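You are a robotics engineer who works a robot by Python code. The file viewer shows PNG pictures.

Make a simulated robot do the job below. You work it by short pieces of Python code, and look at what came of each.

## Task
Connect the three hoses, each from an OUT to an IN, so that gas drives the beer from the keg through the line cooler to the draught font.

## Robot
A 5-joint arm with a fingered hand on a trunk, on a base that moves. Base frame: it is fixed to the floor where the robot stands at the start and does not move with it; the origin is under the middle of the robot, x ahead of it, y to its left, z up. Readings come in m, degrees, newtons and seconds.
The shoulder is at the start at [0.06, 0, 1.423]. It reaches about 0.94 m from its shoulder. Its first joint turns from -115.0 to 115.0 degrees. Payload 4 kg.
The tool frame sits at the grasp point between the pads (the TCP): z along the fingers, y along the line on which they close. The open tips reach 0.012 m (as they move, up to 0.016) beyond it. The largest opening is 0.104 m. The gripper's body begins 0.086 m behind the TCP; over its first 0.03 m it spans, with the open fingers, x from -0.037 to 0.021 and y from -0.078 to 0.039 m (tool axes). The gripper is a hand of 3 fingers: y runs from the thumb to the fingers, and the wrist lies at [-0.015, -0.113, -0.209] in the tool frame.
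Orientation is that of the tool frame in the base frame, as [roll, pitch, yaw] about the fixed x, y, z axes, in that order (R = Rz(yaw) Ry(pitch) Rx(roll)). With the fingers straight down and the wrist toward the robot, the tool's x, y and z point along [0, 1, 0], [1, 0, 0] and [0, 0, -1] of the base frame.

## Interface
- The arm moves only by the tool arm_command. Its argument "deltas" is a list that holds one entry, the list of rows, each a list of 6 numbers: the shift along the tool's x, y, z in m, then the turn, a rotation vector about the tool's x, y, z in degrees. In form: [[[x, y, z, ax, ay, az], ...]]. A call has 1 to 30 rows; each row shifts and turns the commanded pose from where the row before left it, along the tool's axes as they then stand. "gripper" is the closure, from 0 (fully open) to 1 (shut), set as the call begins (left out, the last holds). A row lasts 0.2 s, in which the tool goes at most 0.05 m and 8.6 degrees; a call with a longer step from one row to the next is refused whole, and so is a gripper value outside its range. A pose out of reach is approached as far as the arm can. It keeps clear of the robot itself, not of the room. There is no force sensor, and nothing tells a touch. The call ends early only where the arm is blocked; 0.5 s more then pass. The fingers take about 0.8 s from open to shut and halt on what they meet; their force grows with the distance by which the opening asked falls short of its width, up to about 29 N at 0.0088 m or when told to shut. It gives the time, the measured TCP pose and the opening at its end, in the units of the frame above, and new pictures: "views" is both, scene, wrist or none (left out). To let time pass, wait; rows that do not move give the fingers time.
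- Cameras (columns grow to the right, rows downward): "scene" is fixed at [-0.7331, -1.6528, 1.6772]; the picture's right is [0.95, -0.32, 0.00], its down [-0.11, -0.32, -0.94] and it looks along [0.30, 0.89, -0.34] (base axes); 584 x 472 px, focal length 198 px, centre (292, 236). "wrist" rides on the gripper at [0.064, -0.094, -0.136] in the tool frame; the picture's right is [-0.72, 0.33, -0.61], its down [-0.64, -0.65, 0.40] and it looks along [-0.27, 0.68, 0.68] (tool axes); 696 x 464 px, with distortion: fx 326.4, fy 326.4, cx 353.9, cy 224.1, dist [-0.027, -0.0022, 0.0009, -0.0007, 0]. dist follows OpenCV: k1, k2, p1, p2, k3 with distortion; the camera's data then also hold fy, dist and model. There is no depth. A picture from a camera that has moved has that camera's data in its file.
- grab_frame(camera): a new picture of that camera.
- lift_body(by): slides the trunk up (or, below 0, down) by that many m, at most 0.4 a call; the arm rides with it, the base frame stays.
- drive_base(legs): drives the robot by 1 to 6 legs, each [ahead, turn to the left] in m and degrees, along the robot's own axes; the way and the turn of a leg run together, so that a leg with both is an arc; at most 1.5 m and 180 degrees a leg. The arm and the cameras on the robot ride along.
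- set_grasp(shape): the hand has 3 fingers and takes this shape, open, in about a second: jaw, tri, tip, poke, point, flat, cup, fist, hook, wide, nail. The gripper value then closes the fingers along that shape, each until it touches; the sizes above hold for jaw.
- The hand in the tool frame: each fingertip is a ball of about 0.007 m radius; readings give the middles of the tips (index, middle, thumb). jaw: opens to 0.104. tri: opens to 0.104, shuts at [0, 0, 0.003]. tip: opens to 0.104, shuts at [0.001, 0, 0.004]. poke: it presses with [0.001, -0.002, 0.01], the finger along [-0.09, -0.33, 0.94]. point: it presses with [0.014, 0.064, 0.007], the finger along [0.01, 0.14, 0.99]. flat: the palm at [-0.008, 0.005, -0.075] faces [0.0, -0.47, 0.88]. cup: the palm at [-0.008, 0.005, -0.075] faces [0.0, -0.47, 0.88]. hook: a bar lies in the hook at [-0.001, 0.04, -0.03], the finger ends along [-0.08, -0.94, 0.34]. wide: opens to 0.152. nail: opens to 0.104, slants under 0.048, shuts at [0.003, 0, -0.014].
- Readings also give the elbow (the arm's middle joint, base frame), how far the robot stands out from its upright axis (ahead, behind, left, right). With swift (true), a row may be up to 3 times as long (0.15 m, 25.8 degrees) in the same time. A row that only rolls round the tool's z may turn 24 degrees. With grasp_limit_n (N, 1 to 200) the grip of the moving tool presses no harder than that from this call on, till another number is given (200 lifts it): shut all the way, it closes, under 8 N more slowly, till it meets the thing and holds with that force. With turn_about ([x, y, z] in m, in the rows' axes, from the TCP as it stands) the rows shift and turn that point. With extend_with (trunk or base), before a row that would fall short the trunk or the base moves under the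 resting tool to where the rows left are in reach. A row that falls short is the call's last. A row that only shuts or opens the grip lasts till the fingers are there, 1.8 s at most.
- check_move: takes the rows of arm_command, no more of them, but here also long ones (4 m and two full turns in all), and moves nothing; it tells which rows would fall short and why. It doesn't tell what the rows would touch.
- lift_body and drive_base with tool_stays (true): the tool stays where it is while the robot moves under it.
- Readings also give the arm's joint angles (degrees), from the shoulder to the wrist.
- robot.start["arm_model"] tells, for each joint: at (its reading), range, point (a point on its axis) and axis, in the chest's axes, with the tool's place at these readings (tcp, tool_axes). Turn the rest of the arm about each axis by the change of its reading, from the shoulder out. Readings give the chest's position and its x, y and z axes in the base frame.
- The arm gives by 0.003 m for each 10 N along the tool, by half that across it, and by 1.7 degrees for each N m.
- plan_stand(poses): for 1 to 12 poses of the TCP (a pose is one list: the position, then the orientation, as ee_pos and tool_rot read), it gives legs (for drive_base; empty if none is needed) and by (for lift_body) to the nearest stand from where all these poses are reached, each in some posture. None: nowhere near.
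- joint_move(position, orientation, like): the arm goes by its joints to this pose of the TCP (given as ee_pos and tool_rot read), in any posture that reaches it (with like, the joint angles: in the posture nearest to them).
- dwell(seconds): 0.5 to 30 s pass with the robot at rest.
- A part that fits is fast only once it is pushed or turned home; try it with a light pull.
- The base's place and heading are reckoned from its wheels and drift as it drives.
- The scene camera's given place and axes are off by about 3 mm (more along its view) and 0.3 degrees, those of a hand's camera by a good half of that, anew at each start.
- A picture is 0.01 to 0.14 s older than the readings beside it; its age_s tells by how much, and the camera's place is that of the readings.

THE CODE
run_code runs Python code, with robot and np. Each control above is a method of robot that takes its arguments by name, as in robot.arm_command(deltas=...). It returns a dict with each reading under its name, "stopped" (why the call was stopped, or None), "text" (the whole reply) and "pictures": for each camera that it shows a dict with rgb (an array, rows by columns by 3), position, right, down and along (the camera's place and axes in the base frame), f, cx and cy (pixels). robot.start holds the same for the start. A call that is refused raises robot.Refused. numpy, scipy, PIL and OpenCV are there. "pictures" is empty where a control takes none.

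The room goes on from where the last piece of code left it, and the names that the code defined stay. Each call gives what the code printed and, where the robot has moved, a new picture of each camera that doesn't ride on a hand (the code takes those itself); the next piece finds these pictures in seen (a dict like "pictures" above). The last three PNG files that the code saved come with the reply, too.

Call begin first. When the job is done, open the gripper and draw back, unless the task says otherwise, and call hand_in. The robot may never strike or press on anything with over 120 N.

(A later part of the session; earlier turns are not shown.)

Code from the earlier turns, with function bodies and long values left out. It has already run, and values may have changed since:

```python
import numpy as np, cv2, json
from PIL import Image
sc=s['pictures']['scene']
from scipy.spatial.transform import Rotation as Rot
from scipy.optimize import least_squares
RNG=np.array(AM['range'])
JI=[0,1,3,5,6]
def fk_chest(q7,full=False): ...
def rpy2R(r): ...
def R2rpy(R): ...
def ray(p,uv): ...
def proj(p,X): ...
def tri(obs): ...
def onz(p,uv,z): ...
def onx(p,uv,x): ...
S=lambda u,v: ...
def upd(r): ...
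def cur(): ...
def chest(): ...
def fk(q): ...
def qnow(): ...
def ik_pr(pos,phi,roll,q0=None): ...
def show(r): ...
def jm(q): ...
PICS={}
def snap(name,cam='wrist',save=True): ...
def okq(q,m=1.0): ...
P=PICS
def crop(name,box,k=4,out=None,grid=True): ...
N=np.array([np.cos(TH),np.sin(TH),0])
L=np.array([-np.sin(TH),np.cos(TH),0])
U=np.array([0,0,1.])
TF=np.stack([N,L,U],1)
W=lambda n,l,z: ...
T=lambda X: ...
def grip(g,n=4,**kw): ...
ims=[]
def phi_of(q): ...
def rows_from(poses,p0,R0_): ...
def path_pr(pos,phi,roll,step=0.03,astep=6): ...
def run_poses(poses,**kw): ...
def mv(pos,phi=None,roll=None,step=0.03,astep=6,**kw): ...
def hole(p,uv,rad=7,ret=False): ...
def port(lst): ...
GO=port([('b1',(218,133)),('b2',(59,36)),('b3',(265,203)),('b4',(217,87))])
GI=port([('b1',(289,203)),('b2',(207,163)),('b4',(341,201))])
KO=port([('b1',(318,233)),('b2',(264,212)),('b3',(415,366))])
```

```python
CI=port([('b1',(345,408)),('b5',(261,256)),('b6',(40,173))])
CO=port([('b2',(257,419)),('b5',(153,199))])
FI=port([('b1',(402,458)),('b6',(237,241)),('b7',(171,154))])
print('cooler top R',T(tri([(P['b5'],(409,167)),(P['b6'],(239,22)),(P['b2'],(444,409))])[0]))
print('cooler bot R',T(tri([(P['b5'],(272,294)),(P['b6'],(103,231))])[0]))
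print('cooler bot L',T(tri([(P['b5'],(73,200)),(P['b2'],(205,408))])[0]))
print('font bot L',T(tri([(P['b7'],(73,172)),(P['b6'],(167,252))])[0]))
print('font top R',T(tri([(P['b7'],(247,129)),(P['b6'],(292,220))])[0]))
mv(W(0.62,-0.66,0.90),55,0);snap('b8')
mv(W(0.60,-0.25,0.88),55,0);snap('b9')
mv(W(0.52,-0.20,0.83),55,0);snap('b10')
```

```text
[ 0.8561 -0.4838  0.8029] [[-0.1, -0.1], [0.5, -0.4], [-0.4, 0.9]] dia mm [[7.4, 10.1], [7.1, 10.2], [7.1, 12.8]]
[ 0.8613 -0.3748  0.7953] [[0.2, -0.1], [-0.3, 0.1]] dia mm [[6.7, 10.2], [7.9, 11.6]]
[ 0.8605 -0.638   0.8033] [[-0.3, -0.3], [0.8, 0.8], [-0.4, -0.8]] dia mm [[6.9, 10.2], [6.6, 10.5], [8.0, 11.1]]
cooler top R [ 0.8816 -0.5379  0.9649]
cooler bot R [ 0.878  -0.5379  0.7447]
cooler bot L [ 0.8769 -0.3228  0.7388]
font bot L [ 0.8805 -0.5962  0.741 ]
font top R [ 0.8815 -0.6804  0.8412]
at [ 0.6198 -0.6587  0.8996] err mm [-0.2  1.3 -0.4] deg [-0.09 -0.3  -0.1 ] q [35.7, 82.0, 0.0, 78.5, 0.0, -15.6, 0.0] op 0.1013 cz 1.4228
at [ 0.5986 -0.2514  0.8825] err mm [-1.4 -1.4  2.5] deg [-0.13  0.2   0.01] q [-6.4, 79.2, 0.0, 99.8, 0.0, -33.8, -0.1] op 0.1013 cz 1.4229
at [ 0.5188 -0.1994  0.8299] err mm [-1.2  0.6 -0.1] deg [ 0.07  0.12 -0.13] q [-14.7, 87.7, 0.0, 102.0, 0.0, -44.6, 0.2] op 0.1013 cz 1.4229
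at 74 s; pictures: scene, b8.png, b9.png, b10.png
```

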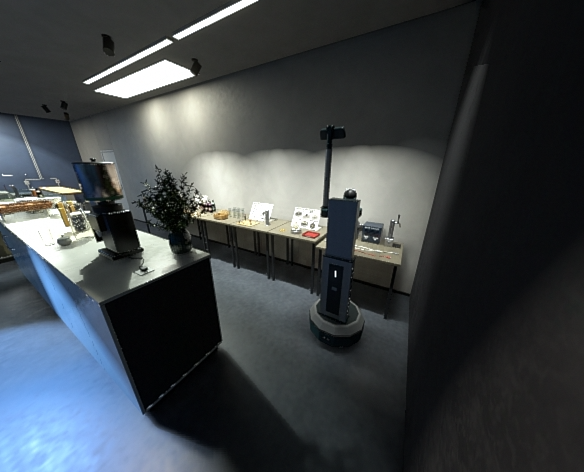

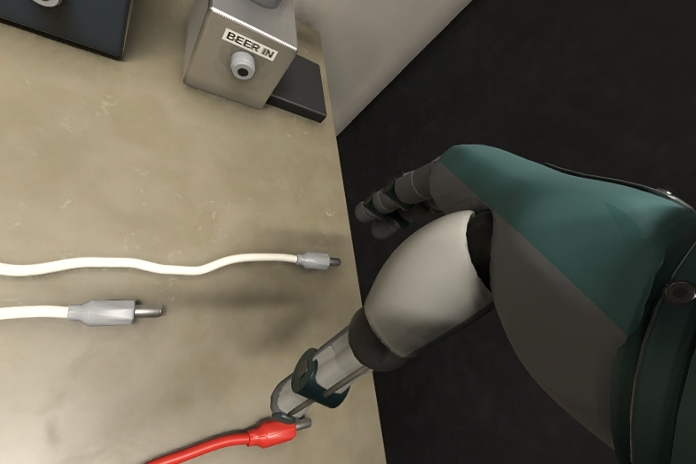

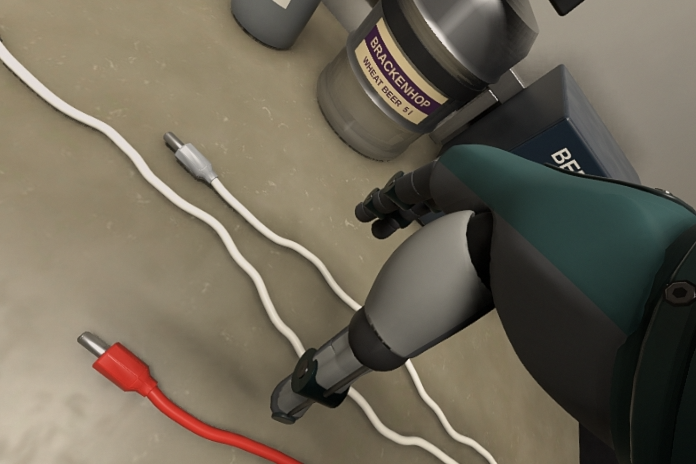

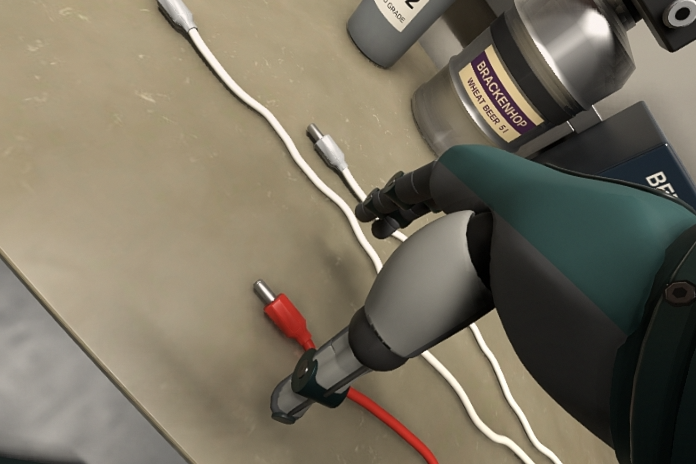

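```python
a=crop('b9',(65,315,185,415),8);b=crop('b10',(235,265,355,365),8)
Image.fromarray(np.concatenate([a,b],1)).save('c1.png')
crop('b8',(50,280,190,340),8,'c2.png')
crop('b7',(130,100,230,190),8,'c3.png')
```

```text
at 74 s; pictures: c1.png, c2.png, c3.png
```

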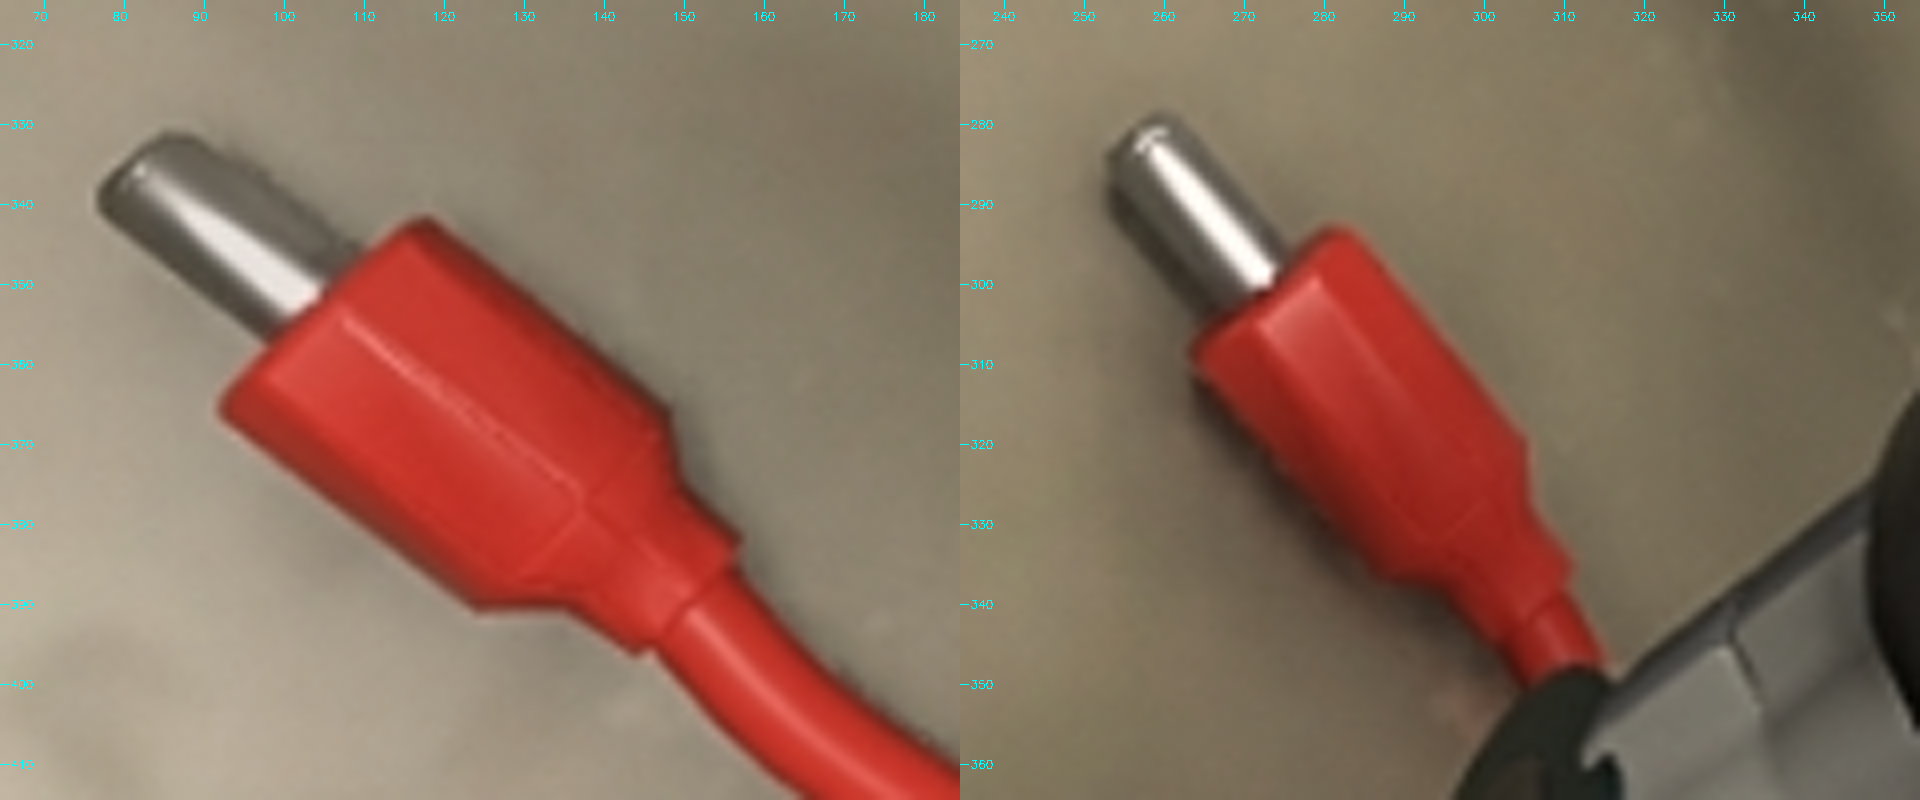

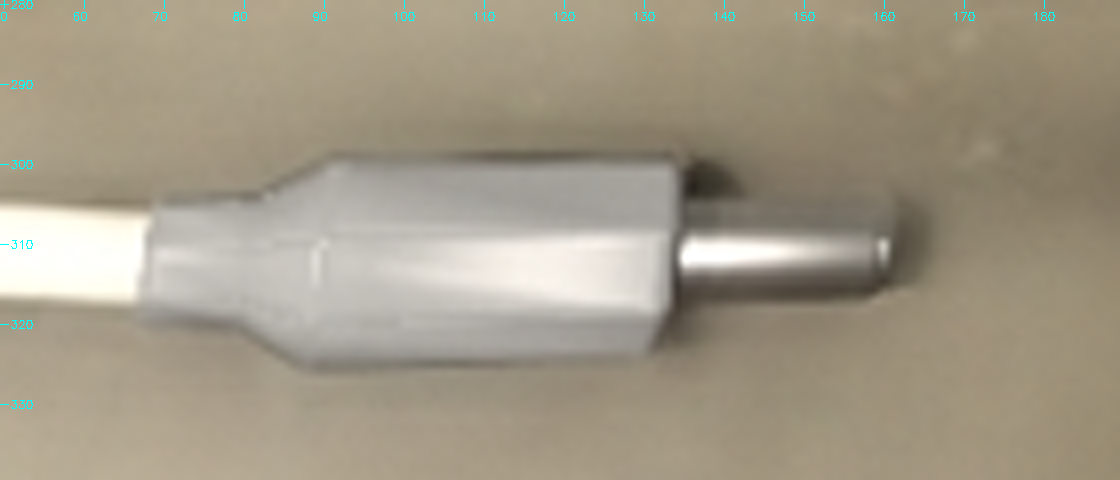

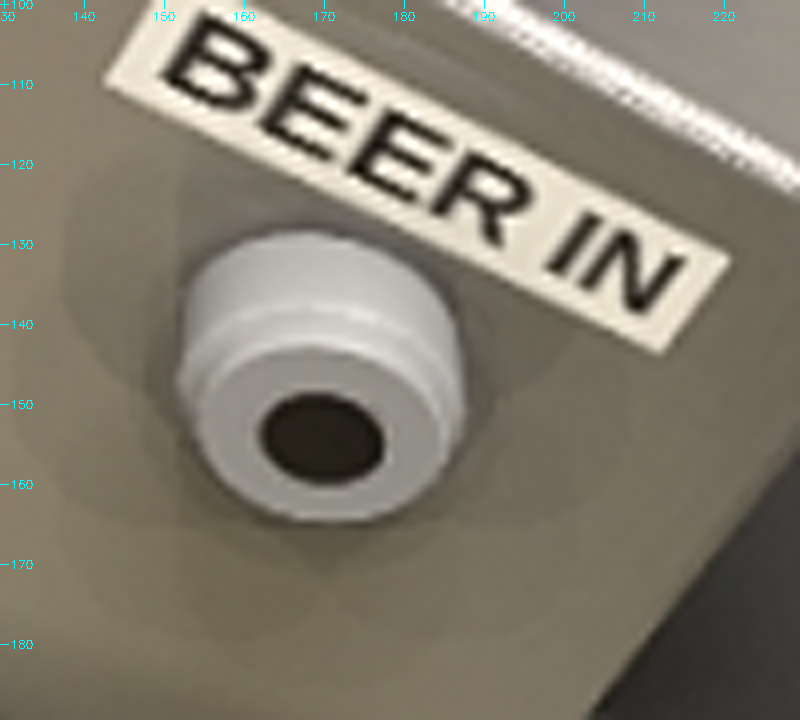

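```python
tip,res=tri([(P['b9'],(82,335.5)),(P['b10'],(257.5,283.5))]);print(T(tip),res)
bk,res=tri([(P['b9'],(150.5,389.3)),(P['b10'],(306.5,340.5))]);print(T(bk),res,np.linalg.norm(tip-bk))
z=0.751
for uv in[(82,335.5),(105,354),(136,378.5),(142.5,383),(150.5,389.3)]: print(T(onz(P['b9'],uv,z)))
def width(p,a,b,z,ax):
    # silhouette width across axis ax
    o,d1=ray(p,a);o,d2=ray(p,b);X=onz(p,(np.array(a)+b)/2,z)
    n1=np.cross(ax,d1);n1/=np.linalg.norm(n1);n2=np.cross(ax,d2);n2/=np.linalg.norm(n2)
    return abs((X-o)@n1)+abs((X-o)@n2)
print('red body',width(P['b9'],(133,353.5),(108,379),z,L),'stem',width(P['b9'],(100,339),(88,349),z,L),'hose',width(P['b9'],(165,396),(157,406),z,L))
for uv in[(161,310.5),(133.5,311),(89.5,312),(81,312),(68,312)]: print(T(onz(P['b8'],uv,z+.001)))
print('white body',width(P['b8'],(110,298.7),(110,324.7),z,L),'stem',width(P['b8'],(148,304),(148,316.7),z,L),'hose',width(P['b8'],(58,305.3),(58,317),z,L))
print('table edge',T(tri([(P['b6'],(311,268)),(P['b7'],(281,231)),(P['b8'],(336,137))])[0]))
for n,uv in[('b8',(341,262)),('b8',(312,424)),('b9',(168,135)),('b10',(311,127)),('b8',(350,220)),('b8',(385,460)),('b10',(0,249)),('b10',(195,463))]: print(n,uv,T(onz(P[n],uv,0.75)))
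```

```text
[ 0.5225 -0.1724  0.75  ] [[0.9, 1.8], [-0.5, -1.7]]
[ 0.5236 -0.2267  0.7517] [[0.6, 1.4], [-0.4, -1.3]] 0.054371017950291124
[ 0.5229 -0.1713  0.751 ]
[ 0.5231 -0.1893  0.751 ]
[ 0.5236 -0.2142  0.751 ]
[ 0.5239 -0.2193  0.751 ]
[ 0.5241 -0.2259  0.751 ]
red body 0.018555100282901558 stem 0.007890836177048 hose 0.006837655609057111
[ 0.6349 -0.5971  0.752 ]
[ 0.6345 -0.5792  0.752 ]
[ 0.6339 -0.5533  0.752 ]
[ 0.6339 -0.5486  0.752 ]
[ 0.6339 -0.5416  0.752 ]
white body 0.017865562509808797 stem 0.009240994959738083 hose 0.007506166625218804
table edge [ 0.9169 -0.81    0.7309]
b8 (341, 262) [ 0.689  -0.7749  0.75  ]
b8 (312, 424) [ 0.5358 -0.7227  0.75  ]
b9 (168, 135) [ 0.6709 -0.083   0.75  ]
b10 (311, 127) [ 0.6697 -0.0851  0.75  ]
b8 (350, 220) [ 0.7459 -0.7966  0.75  ]
b8 (385, 460) [ 0.4899 -0.8005  0.75  ]
b10 (0, 249) [ 0.4267 -0.0796  0.75  ]
b10 (195, 463) [ 0.4307 -0.2267  0.75  ]
at 74 s; pictures: none, as the robot has not moved
```

```python
for uv in[S(895,755),(408,330),(405,400),(404,465)]: print('wall foot',T(onz(sc,uv,0)))
print('left table corner',T(tri([(P['b1'],(178,154)),(P['b3'],(205,218))])[0]))
CAMP=np.array([0.064,-0.094,-0.136])
views=[((0.70,-0.42,0.88),60,90),((0.72,-0.55,0.90),60,120),((0.70,-0.50,0.93),45,45),((0.70,-0.52,0.90),35,-35),((0.74,-0.45,0.84),65,80),((0.74,-0.60,0.85),60,70),
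       ((0.70,-0.25,1.08),45,90),((0.72,-0.15,1.05),45,60),((0.70,-0.22,1.10),30,-30),((0.68,-0.12,1.10),40,125)]
mv(W(0.60,-0.35,0.92),55,0)
ims=[]
for i,(pos,f,ro) in enumerate(views):
    try:
        mv(W(*pos),f,ro,astep=7)
    except Exception as e: print(i,e);continue
    p=snap(f'k{i}',save=False);im=p['rgb'].copy()
    for X in(GO,GI,KO,CO,CI,FI):
        if (X-p['position'])@p['along']>0.05:
            uv=proj(p,X);cv2.circle(im,tuple(int(v) for v in np.clip(uv,-1e4,1e4)),12,(0,255,0),1)
    ims.append(im)
while len(ims)%3: ims.append(ims[0]*0)
Image.fromarray(np.concatenate([np.concatenate(ims[i:i+3],1) for i in range(0,len(ims),3)],0)).save('m.png')
```

```text
wall foot [ 1.1403 -0.992   0.    ]
wall foot [ 0.4466 -1.005   0.    ]
wall foot [-0.338  -1.0099  0.    ]
wall foot [-0.7331 -1.0216  0.    ]
left table corner [1.0556 0.132  0.815 ]
at [ 0.6014 -0.3514  0.9188] err mm [ 1.4 -1.4 -1.2] deg [-0.19  0.11 -0.03] q [5.3, 73.1, 0.0, 105.7, 0.0, -33.8, -0.1] op 0.1013 cz 1.4229
at [ 0.7009 -0.4185  0.8802] err mm [0.9 1.5 0.2] deg [ 0.14 -0.23 -0.1 ] q [13.1, 85.5, 0.0, 81.1, 0.0, -16.8, 90.3] op 0.1013 cz 1.4229
at [ 0.7187 -0.5491  0.8984] err mm [-1.3  0.9 -1.6] deg [0.03 0.24 0.14] q [23.1, 86.2, 0.0, 73.6, 0.0, -9.6, 119.7] op 0.1013 cz 1.4229
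at [ 0.7025 -0.5021  0.9312] err mm [ 2.5 -2.1  1.2] deg [-0.01  0.11  0.06] q [20.7, 80.0, 0.0, 87.5, 0.0, -32.4, 44.8] op 0.1013 cz 1.4229
at [ 0.7004 -0.5183  0.8993] err mm [ 0.4  1.7 -0.7] deg [ 0.25 -0.27 -0.36] q [18.3, 86.4, 0.0, 83.1, 0.0, -44.7, -34.6] op 0.1013 cz 1.4229
at [ 0.739  -0.4496  0.8397] err mm [-1.   0.4 -0.3] deg [-0.25  0.01  0.32] q [15.3, 96.2, 0.0, 57.1, 0.0, 1.9, 79.6] op 0.1013 cz 1.4229
at [ 0.7388 -0.6016  0.8484] err mm [-1.2 -1.6 -1.6] deg [0.1  0.51 0.04] q [27.8, 101.5, 0.0, 42.9, 0.0, 6.1, 69.7] op 0.1013 cz 1.4229
at [ 0.698  -0.251   1.0801] err mm [-2.  -1.   0.1] deg [-0.18 -0.52  0.03] q [-3.2, 56.9, 0.0, 112.2, 0.0, -34.5, 89.7] op 0.1013 cz 1.4229
at [ 0.7178 -0.1493  1.0534] err mm [-2.2  0.7  3.4] deg [ 0.28 -0.17 -0.31] q [-12.1, 62.3, 0.0, 99.5, 0.0, -26.9, 60.3] op 0.1013 cz 1.4229
at [ 0.7028 -0.2181  1.1002] err mm [2.8 1.9 0.2] deg [ 0.19  0.   -0.02] q [-10.1, 54.6, 0.0, 113.0, 0.0, -47.5, -29.8] op 0.1013 cz 1.4229
at [ 0.677  -0.1223  1.1006] err mm [-3.  -2.3  0.6] deg [-0.21  0.19 -0.01] q [-17.3, 57.8, 0.0, 113.5, 0.0, -40.9, 124.9] op 0.1013 cz 1.4229
at 109 s; pictures: scene
```

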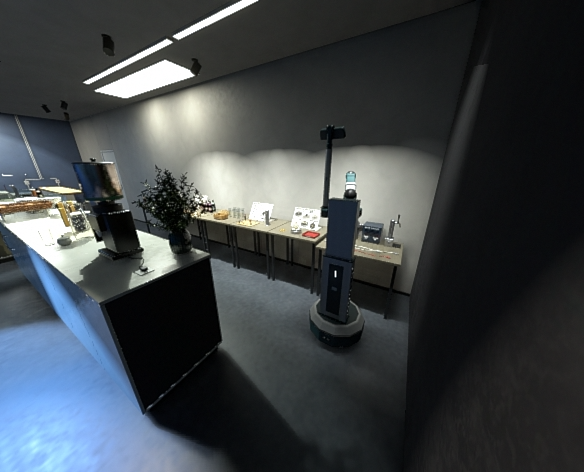

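```python
import os;print([f for f in os.listdir('.') if f.startswith('m')])
M=np.concatenate([np.concatenate(ims[i:i+3],1) for i in range(0,len(ims),3)],0)
Image.fromarray(M[:928]).save('m1.png');Image.fromarray(M[928:]).save('m2.png')
```

```text
['m.png']
at 109 s; pictures: none, as the robot has not moved
```

```python
Image.fromarray(M[:928]).resize((1392,618)).save('m1.png');Image.fromarray(M[928:]).resize((1392,618)).save('m2.png')
```

```text
at 109 s; pictures: m1.png, m2.png
```

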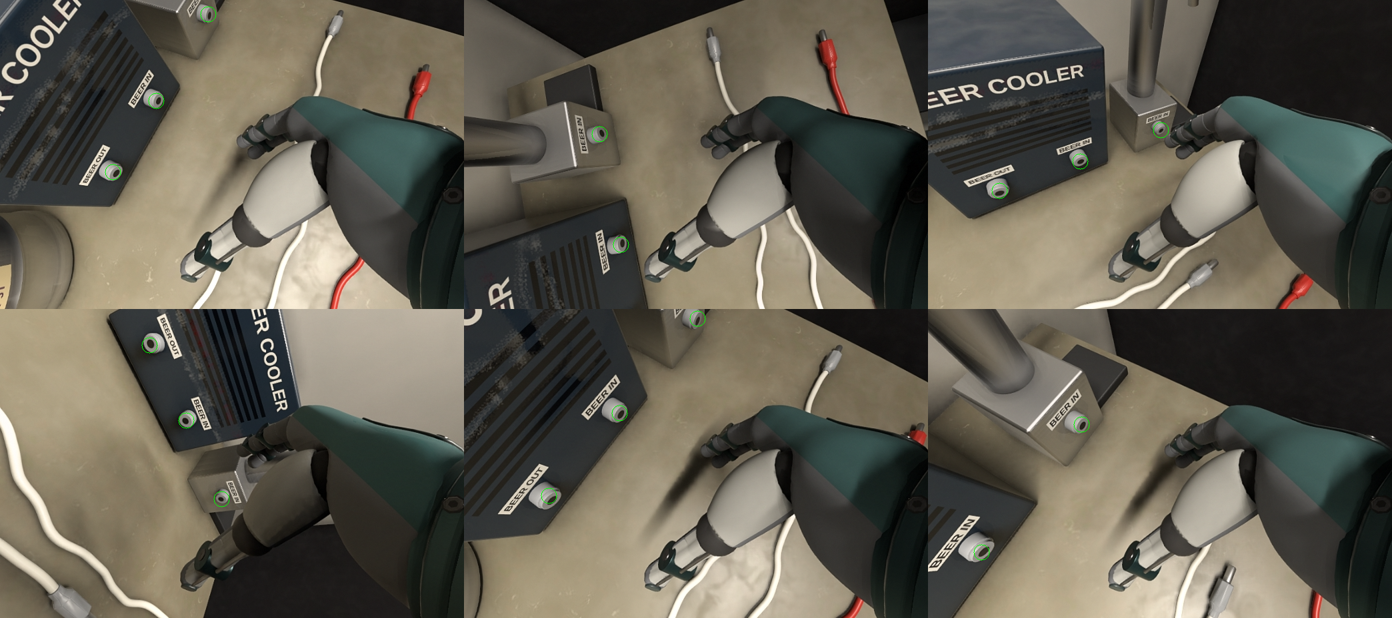

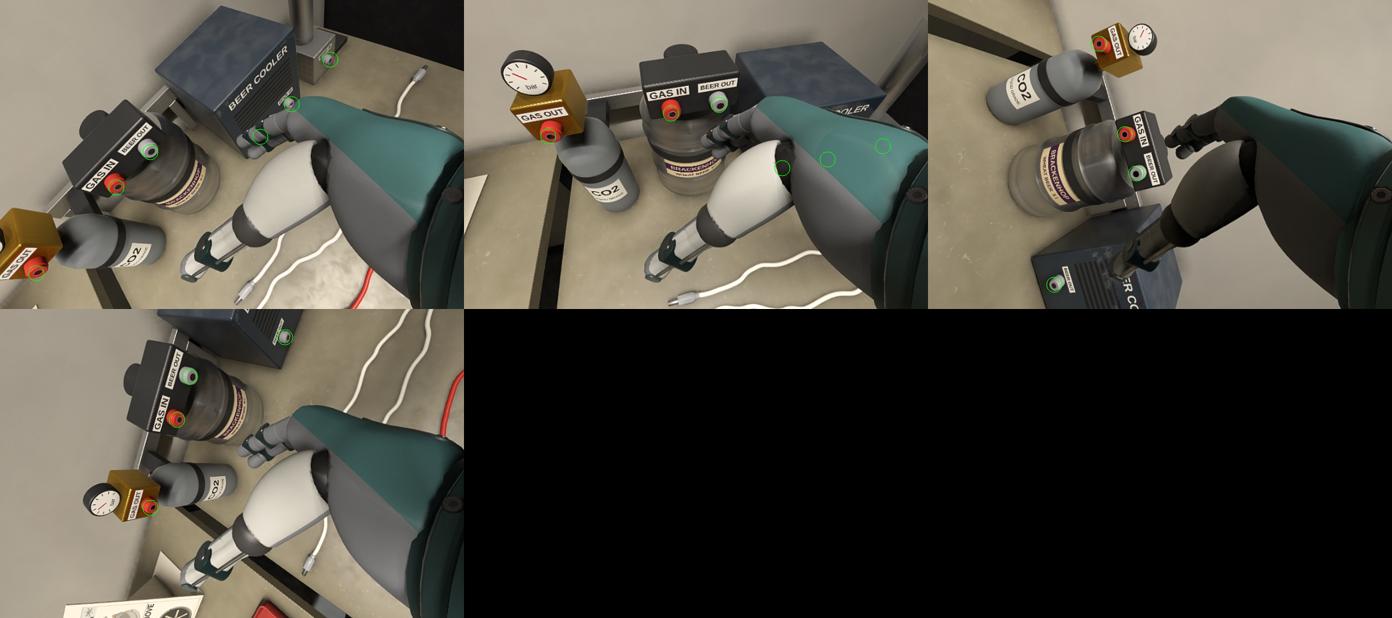

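```python
PN=['GO','GI','KO','CO','CI','FI'];PX=dict(zip(PN,[GO,GI,KO,W(0.853,-0.3757,0.803),CI,FI]))
vis={'b1':'GO GI KO CI FI','b2':'GO GI KO CO','b3':'GO KO','b4':'GO GI','b5':'CO CI','b6':'CI FI','b7':'FI','b8':'FI',
'k0':'CO CI FI','k1':'CI FI','k2':'CO CI FI','k3':'CO CI FI','k4':'CO CI','k5':'CI FI','k6':'GO GI KO','k7':'GO GI KO','k8':'GO GI KO CO','k9':'GO GI KO'}
OB=[];th=[]
for n,s_ in vis.items():
    for k in s_.split():
        p=P[n];uv=proj(p,PX[k]);dep=(PX[k]-p['position'])@p['along']
        h,d=hole(p,uv,rad=int(np.clip(round(0.0075*326/dep),5,11)),ret=True)
        OB.append((n,k,h))
        x,y=np.round(h).astype(int);im=cv2.resize(np.pad(p['rgb'],((20,20),(20,20),(0,0)))[y+5:y+36,x+5:x+36],None,fx=4,fy=4,interpolation=cv2.INTER_CUBIC)
        cv2.circle(im,(int((h[0]-x+15.5)*4),int((h[1]-y+15.5)*4)),2,(0,255,0),-1);cv2.putText(im,n+k+' %.1f'%(d[1]*dep/.3264),(2,12),0,.4,(255,255,0),1);th.append(im)
while len(th)%10: th.append(th[0]*0)
Image.fromarray(np.concatenate([np.concatenate(th[i:i+10],1) for i in range(0,len(th),10)],0)).save('m1.png')
def corr(p,c):
    Rc=np.stack([p['right'],p['down'],p['along']],1);u,_,vt=np.linalg.svd(Rc);Rc=u@vt
    R2=Rc@Rot.from_rotvec(c[3:6]).as_matrix()
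    q=dict(p);q['position']=p['position']+Rc@c[:3];q['right'],q['down'],q['along']=R2.T;return q
names=list(vis)
def res(x):
    c=x[:6];X=x[6:24].reshape(6,3);D=x[24:].reshape(-1,6)
    cs={n:corr(P[n],c+D[i]) for i,n in enumerate(names)}
    r=[(proj(cs[n],X[PN.index(k)])-h)/0.3 for n,k,h in OB]
    return np.r_[np.concatenate(r),c[:3]/0.002,c[3:]/0.004,(D[:,:3]/0.0004).ravel(),(D[:,3:]/0.0012).ravel()]
x0=np.r_[np.zeros(6),np.concatenate([PX[k] for k in PN]),np.zeros(6*len(names))]
so=least_squares(res,x0,loss='soft_l1',x_scale=0.001)
cov=np.linalg.inv(so.jac.T@so.jac)
print('c',so.x[:3]*1000,np.degrees(so.x[3:6]),'sd',np.sqrt(np.diag(cov))[:3]*1000,np.degrees(np.sqrt(np.diag(cov))[3:6]))
print(T(so.x[6:24].reshape(6,3)))
D=so.x[24:].reshape(-1,6);print('pose rms',D[:,:3].std()*1000,np.degrees(D[:,3:].std()),'pix',(so.fun[:2*len(OB)]*.3).std())
print(np.round([proj(corr(P[n],so.x[:6]),so.x[6:24].reshape(6,3)[PN.index(k)])-h for n,k,h in OB],1).tolist())
```

```text
c [ 0.7868  1.4243 -1.364 ] [ 0.0755 -0.1871 -0.1095] sd [0.8476 0.5167 0.7526] [0.0758 0.1057 0.0651]
[[ 0.8413  0.0012  1.0214]
 [ 0.8457 -0.1466  1.0216]
 [ 0.8478 -0.2104  1.0216]
 [ 0.8525 -0.3738  0.8008]
 [ 0.8559 -0.4833  0.801 ]
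 [ 0.8612 -0.6382  0.8005]]
pose rms 0.21037033352996515 0.039012230547393625 pix 0.10006596698408791
[[0.4, -0.3], [-0.0, -0.4], [-0.3, -0.4], [-0.7, -0.4], [-1.1, -0.4], [0.5, 1.6], [0.5, 1.6], [0.4, 1.7], [0.3, 2.1], [-0.2, 0.0], [0.1, 0.0], [0.0, 0.4], [0.0, 0.3], [-0.6, -0.9], [-0.4, -0.7], [0.6, 0.9], [0.3, 0.8], [-0.3, 0.1], [-0.3, -0.1], [-0.6, 1.1], [-0.5, 0.9], [-0.4, 0.5], [-0.1, 0.1], [-0.1, 0.4], [0.7, -0.5], [0.4, -0.1], [0.2, 0.2], [0.1, -0.7], [0.3, -0.6], [0.5, -0.4], [0.5, -0.9], [0.4, -0.7], [0.5, -1.0], [0.6, -1.0], [1.3, -0.1], [1.1, 0.3], [1.1, 0.4], [-0.7, 0.1], [-0.7, 0.1], [-0.6, -0.0], [0.1, -0.2], [-0.1, -0.3], [-0.1, -0.4], [0.1, -0.3], [-0.8, 0.1], [-0.9, -0.1], [-1.0, -0.2]]
at 109 s; pictures: m1.png
```

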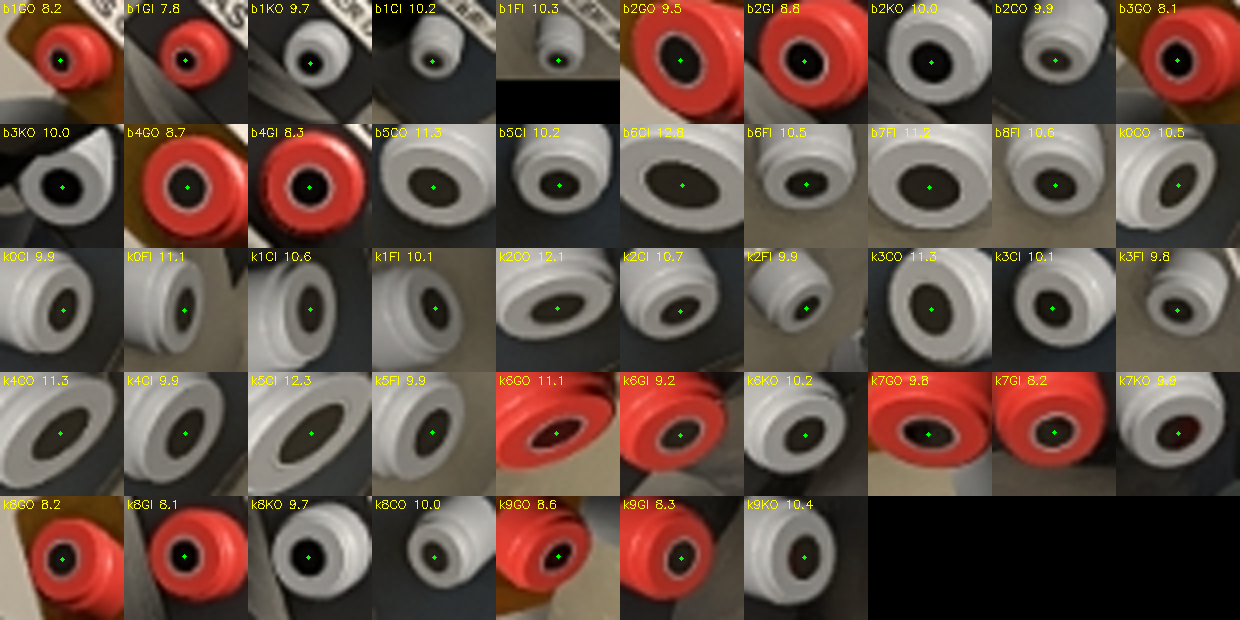

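```python
CAL=so.x[:6].copy();PW=so.x[6:24].reshape(6,3).copy()
def snap(name,cam='wrist',save=True):
    p=robot.grab_frame(camera=cam)['pictures'][cam]
    if cam=='wrist':
        p=corr(p,CAL);p['tp'],p['tR']=cur()
    PICS[name]=p
    if save: Image.fromarray(p['rgb']).save(name+'.png')
    return p
dv=PW[0]-PW[5];FR={'th':np.arctan2(dv[1],dv[0])-np.pi/2,'O':np.zeros(3)}
def setframe():
    global N,L,TF
    th=FR['th'];N=np.array([np.cos(th),np.sin(th),0]);L=np.array([-np.sin(th),np.cos(th),0]);TF=np.stack([N,L,U],1)
setframe();FR['O']=PW[0]-TF@np.array([0.85,0,PW[0][2]])
def W(n,l,z): return FR['O']+TF@np.array([n,l,z])
def T(X): return (np.array(X)-FR['O'])@TF
def Tv(v): return np.array(v)@TF
PM={k:T(PW[i]) for i,k in enumerate(PN)};print(np.degrees(FR['th']),PM)
for k in PM: PM[k][0]=0.85
def run_poses(poses,quiet=False,**kw):
    for i in range(0,len(poses),30):
        p0,Rc=cur()
        r=upd(robot.arm_command(deltas=[rows_from(poses[i:i+30],p0,Rc)],**kw))
        if r['stopped']: print('STOPPED',r['text']);break
    p,R=cur()
    if not quiet: print('at',T(p),'err mm',np.round(Tv(p-poses[-1][0])*1000,1),'deg',np.round(Tv(Rot.from_matrix(R@poses[-1][1].T).as_rotvec(degrees=True)),2),'q',r['joint angles'],'op',r['opening'],'cz',r['chest position'][2])
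    return r
def q7(x): return np.array([x[0],x[1],0,x[2],0,x[3],x[4]])
def ik_ax(X,d,pt,ax,q0=None):
    q0=qnow() if q0 is None else np.array(q0,float)
    def f(x):
        p,R=fk(q7(x));return np.r_[(p+R@pt-X),0.2*(R@ax-d)]
    lo,hi=RNG[JI].T
    s=least_squares(f,np.clip(q0[JI],lo+.01,hi-.01),bounds=(lo,hi),xtol=1e-12,ftol=1e-12,gtol=1e-12)
    return q7(s.x),np.linalg.norm(s.fun)
def shoulder():
    c,C=chest();return T(c+C@np.array([0.06,0,0]))
def base_tf():
    c,C=chest();t=T(c);h=Tv(C[:,0]);return t[:2],np.degrees(np.arctan2(h[1],h[0]))
def go_shoulder(n,l,back=False):
    b,h=base_tf();v=np.array([n,l])-b;d=np.linalg.norm(v);a=np.degrees(np.arctan2(v[1],v[0]))
    legs=[[0,(a-h+180)%360-180],[d-0.06,0]];print(legs)
    r=upd(robot.drive_base(legs=legs));print(r['stopped'],base_tf(),shoulder())
print('shoulder',shoulder(),base_tf())
for nm,X in[('wAL',onz(corr(P['b9'],CAL),(168,135),.75)),('wAR',onz(corr(P['b8'],CAL),(341,262),.75)),('redL',onz(corr(P['b9'],CAL),(82,335.5),.75))]: print(nm,T(X))
mv(W(0.60,-0.25,1.0),50,20,astep=7)
go_shoulder(0.21,-0.28)
r=upd(robot.lift_body(by=-0.13));print(T(cur()[0]),shoulder())
snap('c1')
```

```text
42.283263989771946 {'GO': array([ 0.85  , -0.    ,  1.0214]), 'GI': array([ 0.8498, -0.1479,  1.0216]), 'KO': array([ 0.8499, -0.2117,  1.0216]), 'CO': array([ 0.8495, -0.3752,  0.8008]), 'CI': array([ 0.8495, -0.4848,  0.801 ]), 'FI': array([ 0.85  , -0.6397,  0.8005])}
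shoulder [ 0.1135 -0.3082  1.4229] (array([ 0.0535, -0.3074]), np.float64(-0.7615420438225856))
wAL [ 0.6751 -0.0789  0.75  ]
wAR [ 0.6724 -0.7703  0.75  ]
redL [ 0.5244 -0.1632  0.75  ]
at [ 0.6005 -0.2502  0.9984] err mm [ 0.5 -0.2 -1.6] deg [-0.23 -0.1   0.01] q [-4.4, 61.7, 0.0, 117.4, 0.0, -39.1, 19.8] op 0.1013 cz 1.4229
[[0, np.float64(10.673578112336997)], [np.float64(0.09882659518907214), 0]]
None (array([ 0.1494, -0.2892]), np.float64(10.47096426624809)) [ 0.2084 -0.2783  1.4228]
[ 0.6791 -0.1281  0.8696] [ 0.2113 -0.2793  1.2919]
at 118 s; pictures: scene, c1.png
```

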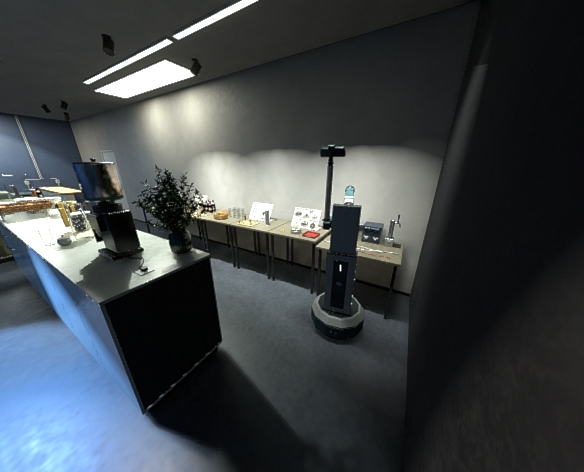

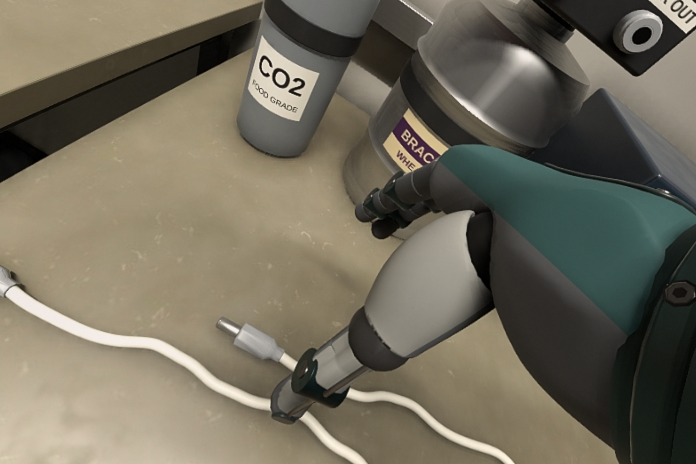

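```python
def localize(lst,apply=True,out='loc.png',rad=None):
    ob=[];th=[]
    for it in lst:
        n,k=it[:2];p=P[n];X=W(*PM[k]);uv=it[2] if len(it)>2 else proj(p,X);dep=(X-p['position'])@p['along']
        h=hole(p,uv,rad=rad or int(np.clip(round(0.0075*326/dep),5,12)));ob.append((n,k,h))
        x,y=np.round(h).astype(int);im=cv2.resize(np.pad(p['rgb'],((30,30),(30,30),(0,0)))[y+10:y+51,x+10:x+51],None,fx=4,fy=4,interpolation=cv2.INTER_CUBIC)
        cv2.circle(im,(int((h[0]-x+20.5)*4),int((h[1]-y+20.5)*4)),2,(0,255,0),-1);cv2.putText(im,n+k,(2,12),0,.4,(255,255,0),1);th.append(im)
    while len(th)%8: th.append(th[0]*0)
    Image.fromarray(np.concatenate([np.concatenate(th[i:i+8],1) for i in range(0,len(th),8)],0)).save(out)
    ns=sorted(set(o[0] for o in ob));ctr=np.array([0.85,-0.3,0])
    def Wx(x,pt):
        return W(*(ctr+np.r_[x[:2],x[3]]+Rot.from_rotvec([0,0,x[2]]).apply(pt-ctr)))
    def f(x):
        D=x[4:].reshape(-1,6);cs={n:corr(P[n],D[i]) for i,n in enumerate(ns)}
        return np.r_[np.concatenate([(proj(cs[n],Wx(x,PM[k]))-h)/0.25 for n,k,h in ob]),(D[:,:3]/0.0004).ravel(),(D[:,3:]/0.0012).ravel(),x[3]/0.0005,x[2]/0.02]
    s=least_squares(f,np.zeros(4+6*len(ns)),x_scale=0.001);x=s.x
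    sd=np.sqrt(np.diag(np.linalg.inv(s.jac.T@s.jac)))[:4]
    print('shift mm',x[[0,1,3]]*1000,'deg',np.degrees(x[2]),'sd',sd*1000,'res',np.round([proj(P[n],Wx(x,PM[k]))-h for n,k,h in ob],1).tolist(),'chi',2*s.cost)
    if apply:
        O=Wx(x,np.zeros(3));O[2]=0;FR['th']+=x[2];FR['O']=O;setframe()
def marks(name):
    p=P[name];im=p['rgb'].copy()
    for k in PM:
        X=W(*PM[k])
        if (X-p['position'])@p['along']>0.05:
            uv=proj(p,X);cv2.circle(im,tuple(int(v) for v in np.clip(uv,-1e4,1e4)),12,(0,255,0),1)
    return im
def mont(ims,out,cols=2,scale=1):
    ims=list(ims)
    while len(ims)%cols: ims.append(ims[0]*0)
    M=np.concatenate([np.concatenate(ims[i:i+cols],1) for i in range(0,len(ims),cols)],0)
    Image.fromarray(cv2.resize(M,None,fx=scale,fy=scale,interpolation=cv2.INTER_AREA)).save(out)
mv(W(0.70,-0.20,1.05),45,70,astep=7);snap('c2',save=False)
mv(W(0.74,-0.27,1.05),55,80,astep=7);snap('c3',save=False)
mv(W(0.72,-0.47,0.92),50,70,astep=7);snap('c4',save=False)
mont([marks(n) for n in('c1','c2','c3','c4')],'m1.png')
```

```text
at [ 0.6997 -0.1983  1.0503] err mm [-0.3  1.7  0.3] deg [ 0.01 -0.06 -0.02] q [5.7, 33.4, 0.0, 135.0, 0.0, -33.5, 70.0] op 0.1013 cz 1.2919
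at [ 0.7423 -0.2686  1.049 ] err mm [ 2.3  1.4 -1. ] deg [-0.07  0.09 -0.03] q [13.6, 33.9, 0.0, 124.3, 0.0, -12.9, 79.8] op 0.1013 cz 1.2919
at [ 0.719  -0.4723  0.92  ] err mm [-1.  -2.3  0. ] deg [-0.31  0.06 -0.14] q [35.5, 57.0, 0.0, 115.2, 0.0, -32.2, 69.6] op 0.1013 cz 1.2919
at 125 s; pictures: scene, m1.png
```

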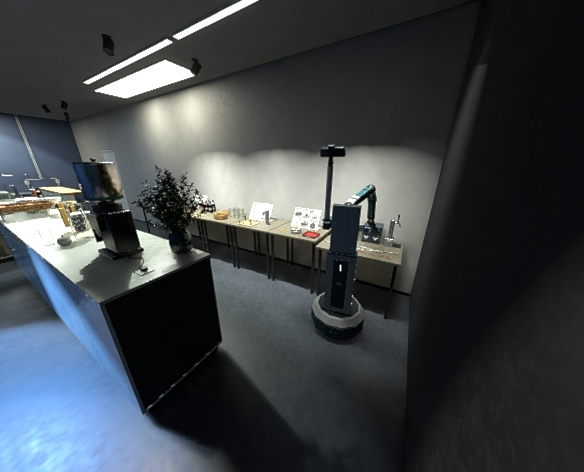

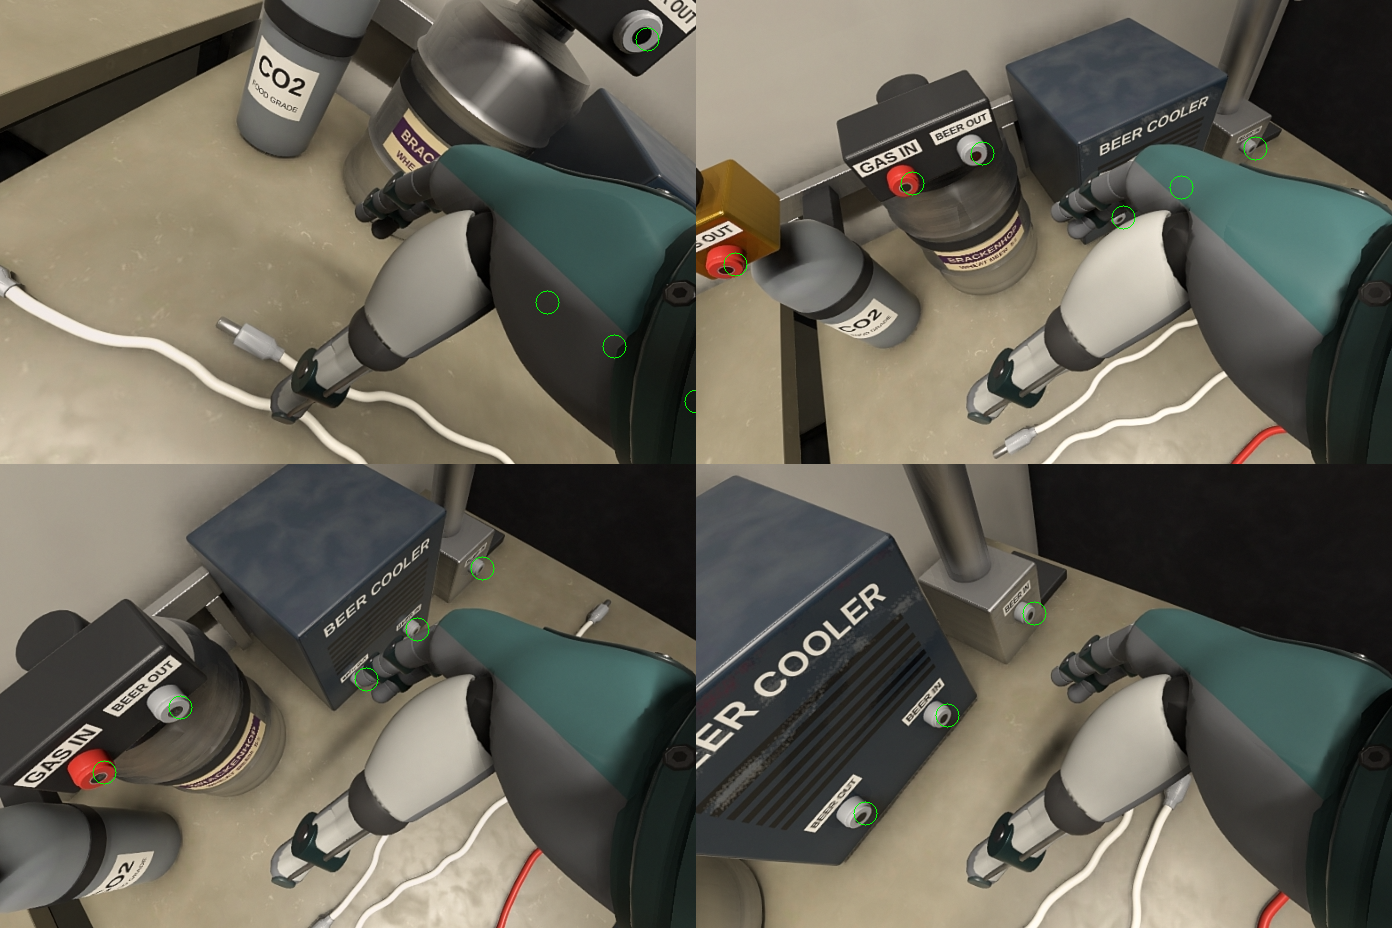

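```python
localize([('c1','KO',(641,35)),('c2','GO',(32,270)),('c2','GI',(209,188)),('c2','KO',(279,156)),('c3','GI',(100,313)),('c3','KO',(175,245)),('c4','CO',(165,349)),('c4','CI',(246,252)),('c4','FI',(333,150))])
def goq(q,step=0.03,astep=6,**kw):
    p,R=fk(q);return mv(p,phi_of(q),q[6],step,astep,**kw)
def axb(beta,sg=1): b=np.radians(beta);return np.array([sg*np.cos(b),0,np.sin(b)])
def hd(a): a=np.radians(a);return N*np.cos(a)+L*np.sin(a)
tp=onz(P['c1'],(219,322),0.75);bk=onz(P['c1'],(281,356),0.75);print(T(tp),T(bk))
d=(tp-bk)/np.linalg.norm(tp-bk);g=tp-d*0.032
PTG=np.array([0,0,0.0035])
q,e=ik_ax(g+U*0.06,d,PTG,axb(15),[-10,70,0,100,0,-20,-10]);print(q,e,Tv(fk(q)[1].T))
upd(robot.set_grasp(shape='tri'))
goq(q,gripper=0.6,astep=7);snap('d1')
```

```text
shift mm [0.4703 5.0402 0.1419] deg 0.42782034770103083 sd [0.344  0.2866 1.2124 0.259 ] res [[0.7, -0.9], [2.7, -0.5], [2.0, -0.5], [1.7, -0.3], [0.0, 0.6], [-0.4, 1.0], [-0.7, 0.6], [-0.8, 0.5], [-0.3, 0.3]] chi 16.64875405161749
[ 0.6752 -0.0795  0.75  ] [ 0.6749 -0.1345  0.75  ]
[ -6.6404  73.0514   0.     111.5297   0.     -49.7842  21.2766] 3.368070651447209e-16 [[-0.0227  0.966   0.2574]
 [ 0.9946 -0.0044  0.1041]
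 [ 0.1017  0.2584 -0.9607]]
at [ 0.6741 -0.1107  0.8141] err mm [-0.6  2.   0.7] deg [-0.02 -0.21 -0.  ] q [-6.7, 72.9, 0.0, 112.0, 0.0, -50.2, 21.3] op 0.0418 cz 1.2919
at 129 s; pictures: scene, loc.png, d1.png
```

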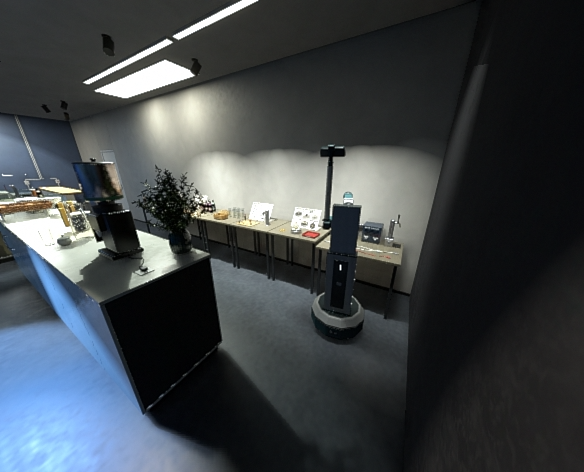

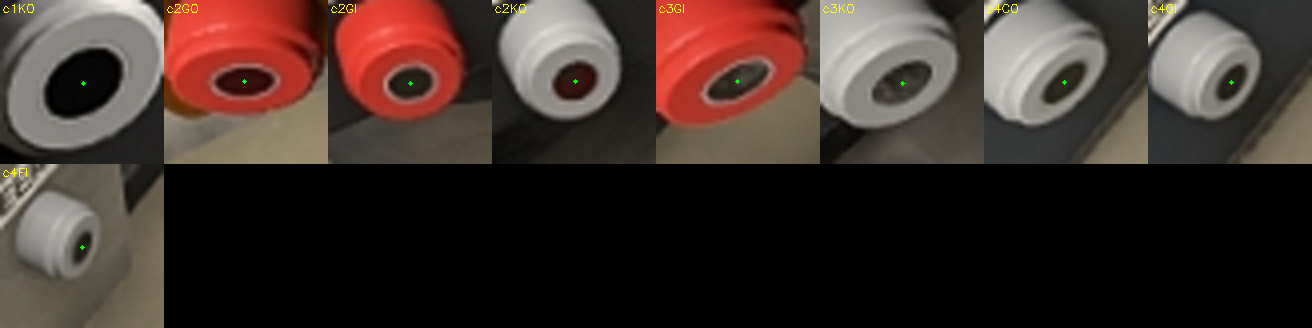

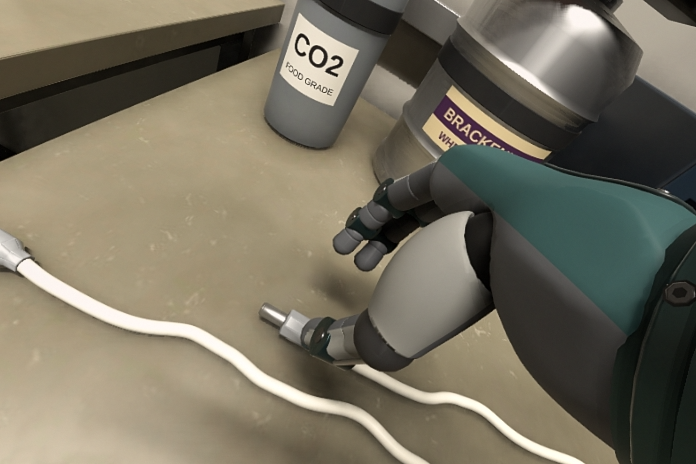

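```python
from scipy.ndimage import map_coordinates
def plug_prof(rs): return [(0,rs-0.0008),(0.0008,rs),(0.018,rs),(0.018,0.0092),(0.043,0.0092),(0.048,0.0056),(0.055,0.005)]
def basis(d,v):
    a=np.cross(d,v);a/=np.linalg.norm(a);return a,np.cross(a,d)
def sil(p,tip,d,s,r,side):
    c=tip-d*s;v=p['position']-c;a,b=basis(d,v);D=v@b;sn=r/D
    return c+r*(side*a*np.sqrt(1-sn*sn)+b*sn)
def circ(p,tip,d,s,r,ang):
    c=tip-d*s;a,b=basis(d,p['position']-c);ang=np.atleast_1d(ang)
    return c+r*(np.outer(np.cos(ang),b)+np.outer(np.sin(ang),a))
def overlay(p,tip,d,rs=0.00475,k=7,half=55,extra=(),pts=None,ctr=None):
    c=proj(p,tip-d*0.02) if ctr is None else ctr
    x0=int(np.clip(c[0]-half,0,696-2*half));y0=int(np.clip(c[1]-half,0,464-2*half))
    im=crop(p,(x0,y0,x0+2*half,y0+2*half),k)
    f=lambda uv:np.round((np.atleast_2d(uv)-[x0,y0]+.5)*k-.5).astype(np.int32)
    pr=plug_prof(rs)
    for side in(-1,1): cv2.polylines(im,[f(proj(p,[sil(p,tip,d,s,r,side) for s,r in pr]))],False,(0,255,0),1)
    for s,r in[pr[0],pr[3],pr[4],pr[6]]: cv2.polylines(im,[f(proj(p,circ(p,tip,d,s,r,np.linspace(0,2*np.pi,33))))],False,(0,255,0),1)
    for X in extra: cv2.polylines(im,[f(proj(p,X))],False,(255,0,255),1)
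    if pts is not None:
        for u in f(pts): cv2.circle(im,tuple(map(int,u)),2,(255,255,0),-1)
    return im
def samples(p,tip,d,rs,rb,smax):
    # returns 3D points and 3D outward offset points
    A=[];B=[]
    for side in(-1,1):
        for s in np.arange(0.002,0.0135,0.0012): A.append(sil(p,tip,d,s,rs,side));B.append((sil(p,tip,d,s+.001,rs,side)))
        for s in np.arange(0.0205,0.042,0.0015):
            if s<smax[0 if side<0 else 1]: A.append(sil(p,tip,d,s,rb,side));B.append(sil(p,tip,d,s+.001,rb,side))
    front=(p['position']-tip)@d>0
    for a in np.linspace(-0.8,0.8,9)+(np.pi if front else 0):
        A.append(circ(p,tip,d,0.0002,rs-0.0006,a)[0]);B.append(circ(p,tip,d,0.0002,rs-0.0006,a+.05)[0])
    return proj(p,np.array(A)),proj(p,np.array(B))
def edges(p,A,B,w):
    t=B-A;t/=np.linalg.norm(t,axis=1)[:,None];n=np.stack([-t[:,1],t[:,0]],1)
    o=np.arange(-w,w+.01,0.1);im=p['rgb'].astype(np.float32)
    G=0
    for dt in(-.7,0,.7):
        def sm(off):
            xy=A[:,None]+n[:,None]*(o+off)[None,:,None]+t[:,None]*dt
            return np.stack([map_coordinates(im[...,c],[xy[...,1],xy[...,0]],order=1,mode='nearest') for c in range(3)],-1)
        G=G+sm(.6)-sm(-.6)
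    g=np.linalg.norm(G,axis=-1)/3*np.exp(-0.5*(o/w)**2)[None];i=g.argmax(1)
    return A+n*o[i][:,None],n,np.clip(g.max(1)/25,0.1,1)
def fitplug(ps,tip,d,prior,rs=0.00475,smax=None,ws=(3,2,1.5)):
    smax=smax or [(1,1)]*len(ps);a,b=basis(d,U+0.01)
    def un(x): dd=d+a*x[3]+b*x[4];return tip+x[:3],dd/np.linalg.norm(dd)
    x=np.zeros(5+len(ps))
    for w in ws:
        E=[edges(p,*samples(p,*un(x),rs,0.0092+x[5+i],smax[i]),w) for i,p in enumerate(ps)]
        def f(x):
            t,dd=un(x)
            return np.r_[np.concatenate([((samples(p,t,dd,rs,0.0092+x[5+i],smax[i])[0]-E[i][0])*E[i][1]).sum(1)*E[i][2]/0.5 for i,p in enumerate(ps)]),prior(t,dd),x[5:]/0.0002]
        x=least_squares(f,x,loss='soft_l1',x_scale=0.001).x
    return (*un(x),[e[0] for e in E],x[5:]+0.0092)
ZT=0.7408;ZP=ZT+0.0088
ontable=lambda t,d:np.array([(t[2]-ZP)/0.0002,d[2]/0.005])
tip,dd,E,rb=fitplug([P['c1']],tp,d,ontable);print(T(tip),Tv(dd),rb);i1=overlay(P['c1'],tip,dd,pts=E[0],k=6)
tip,dd,E,rb=fitplug([P['d1']],tip,dd,ontable,smax=[(.026,.026)]);print(T(tip),Tv(dd),rb);i2=overlay(P['d1'],tip,dd,pts=E[0],k=6)
mont([i1,i2],'m1.png')
```

```text
[ 0.6757 -0.0783  0.7496] [0.0109 0.9999 0.0003] [0.0086]
[ 0.6745 -0.0787  0.7496] [-0.0182  0.9998  0.0003] [0.0089]
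at 129 s; pictures: m1.png
```

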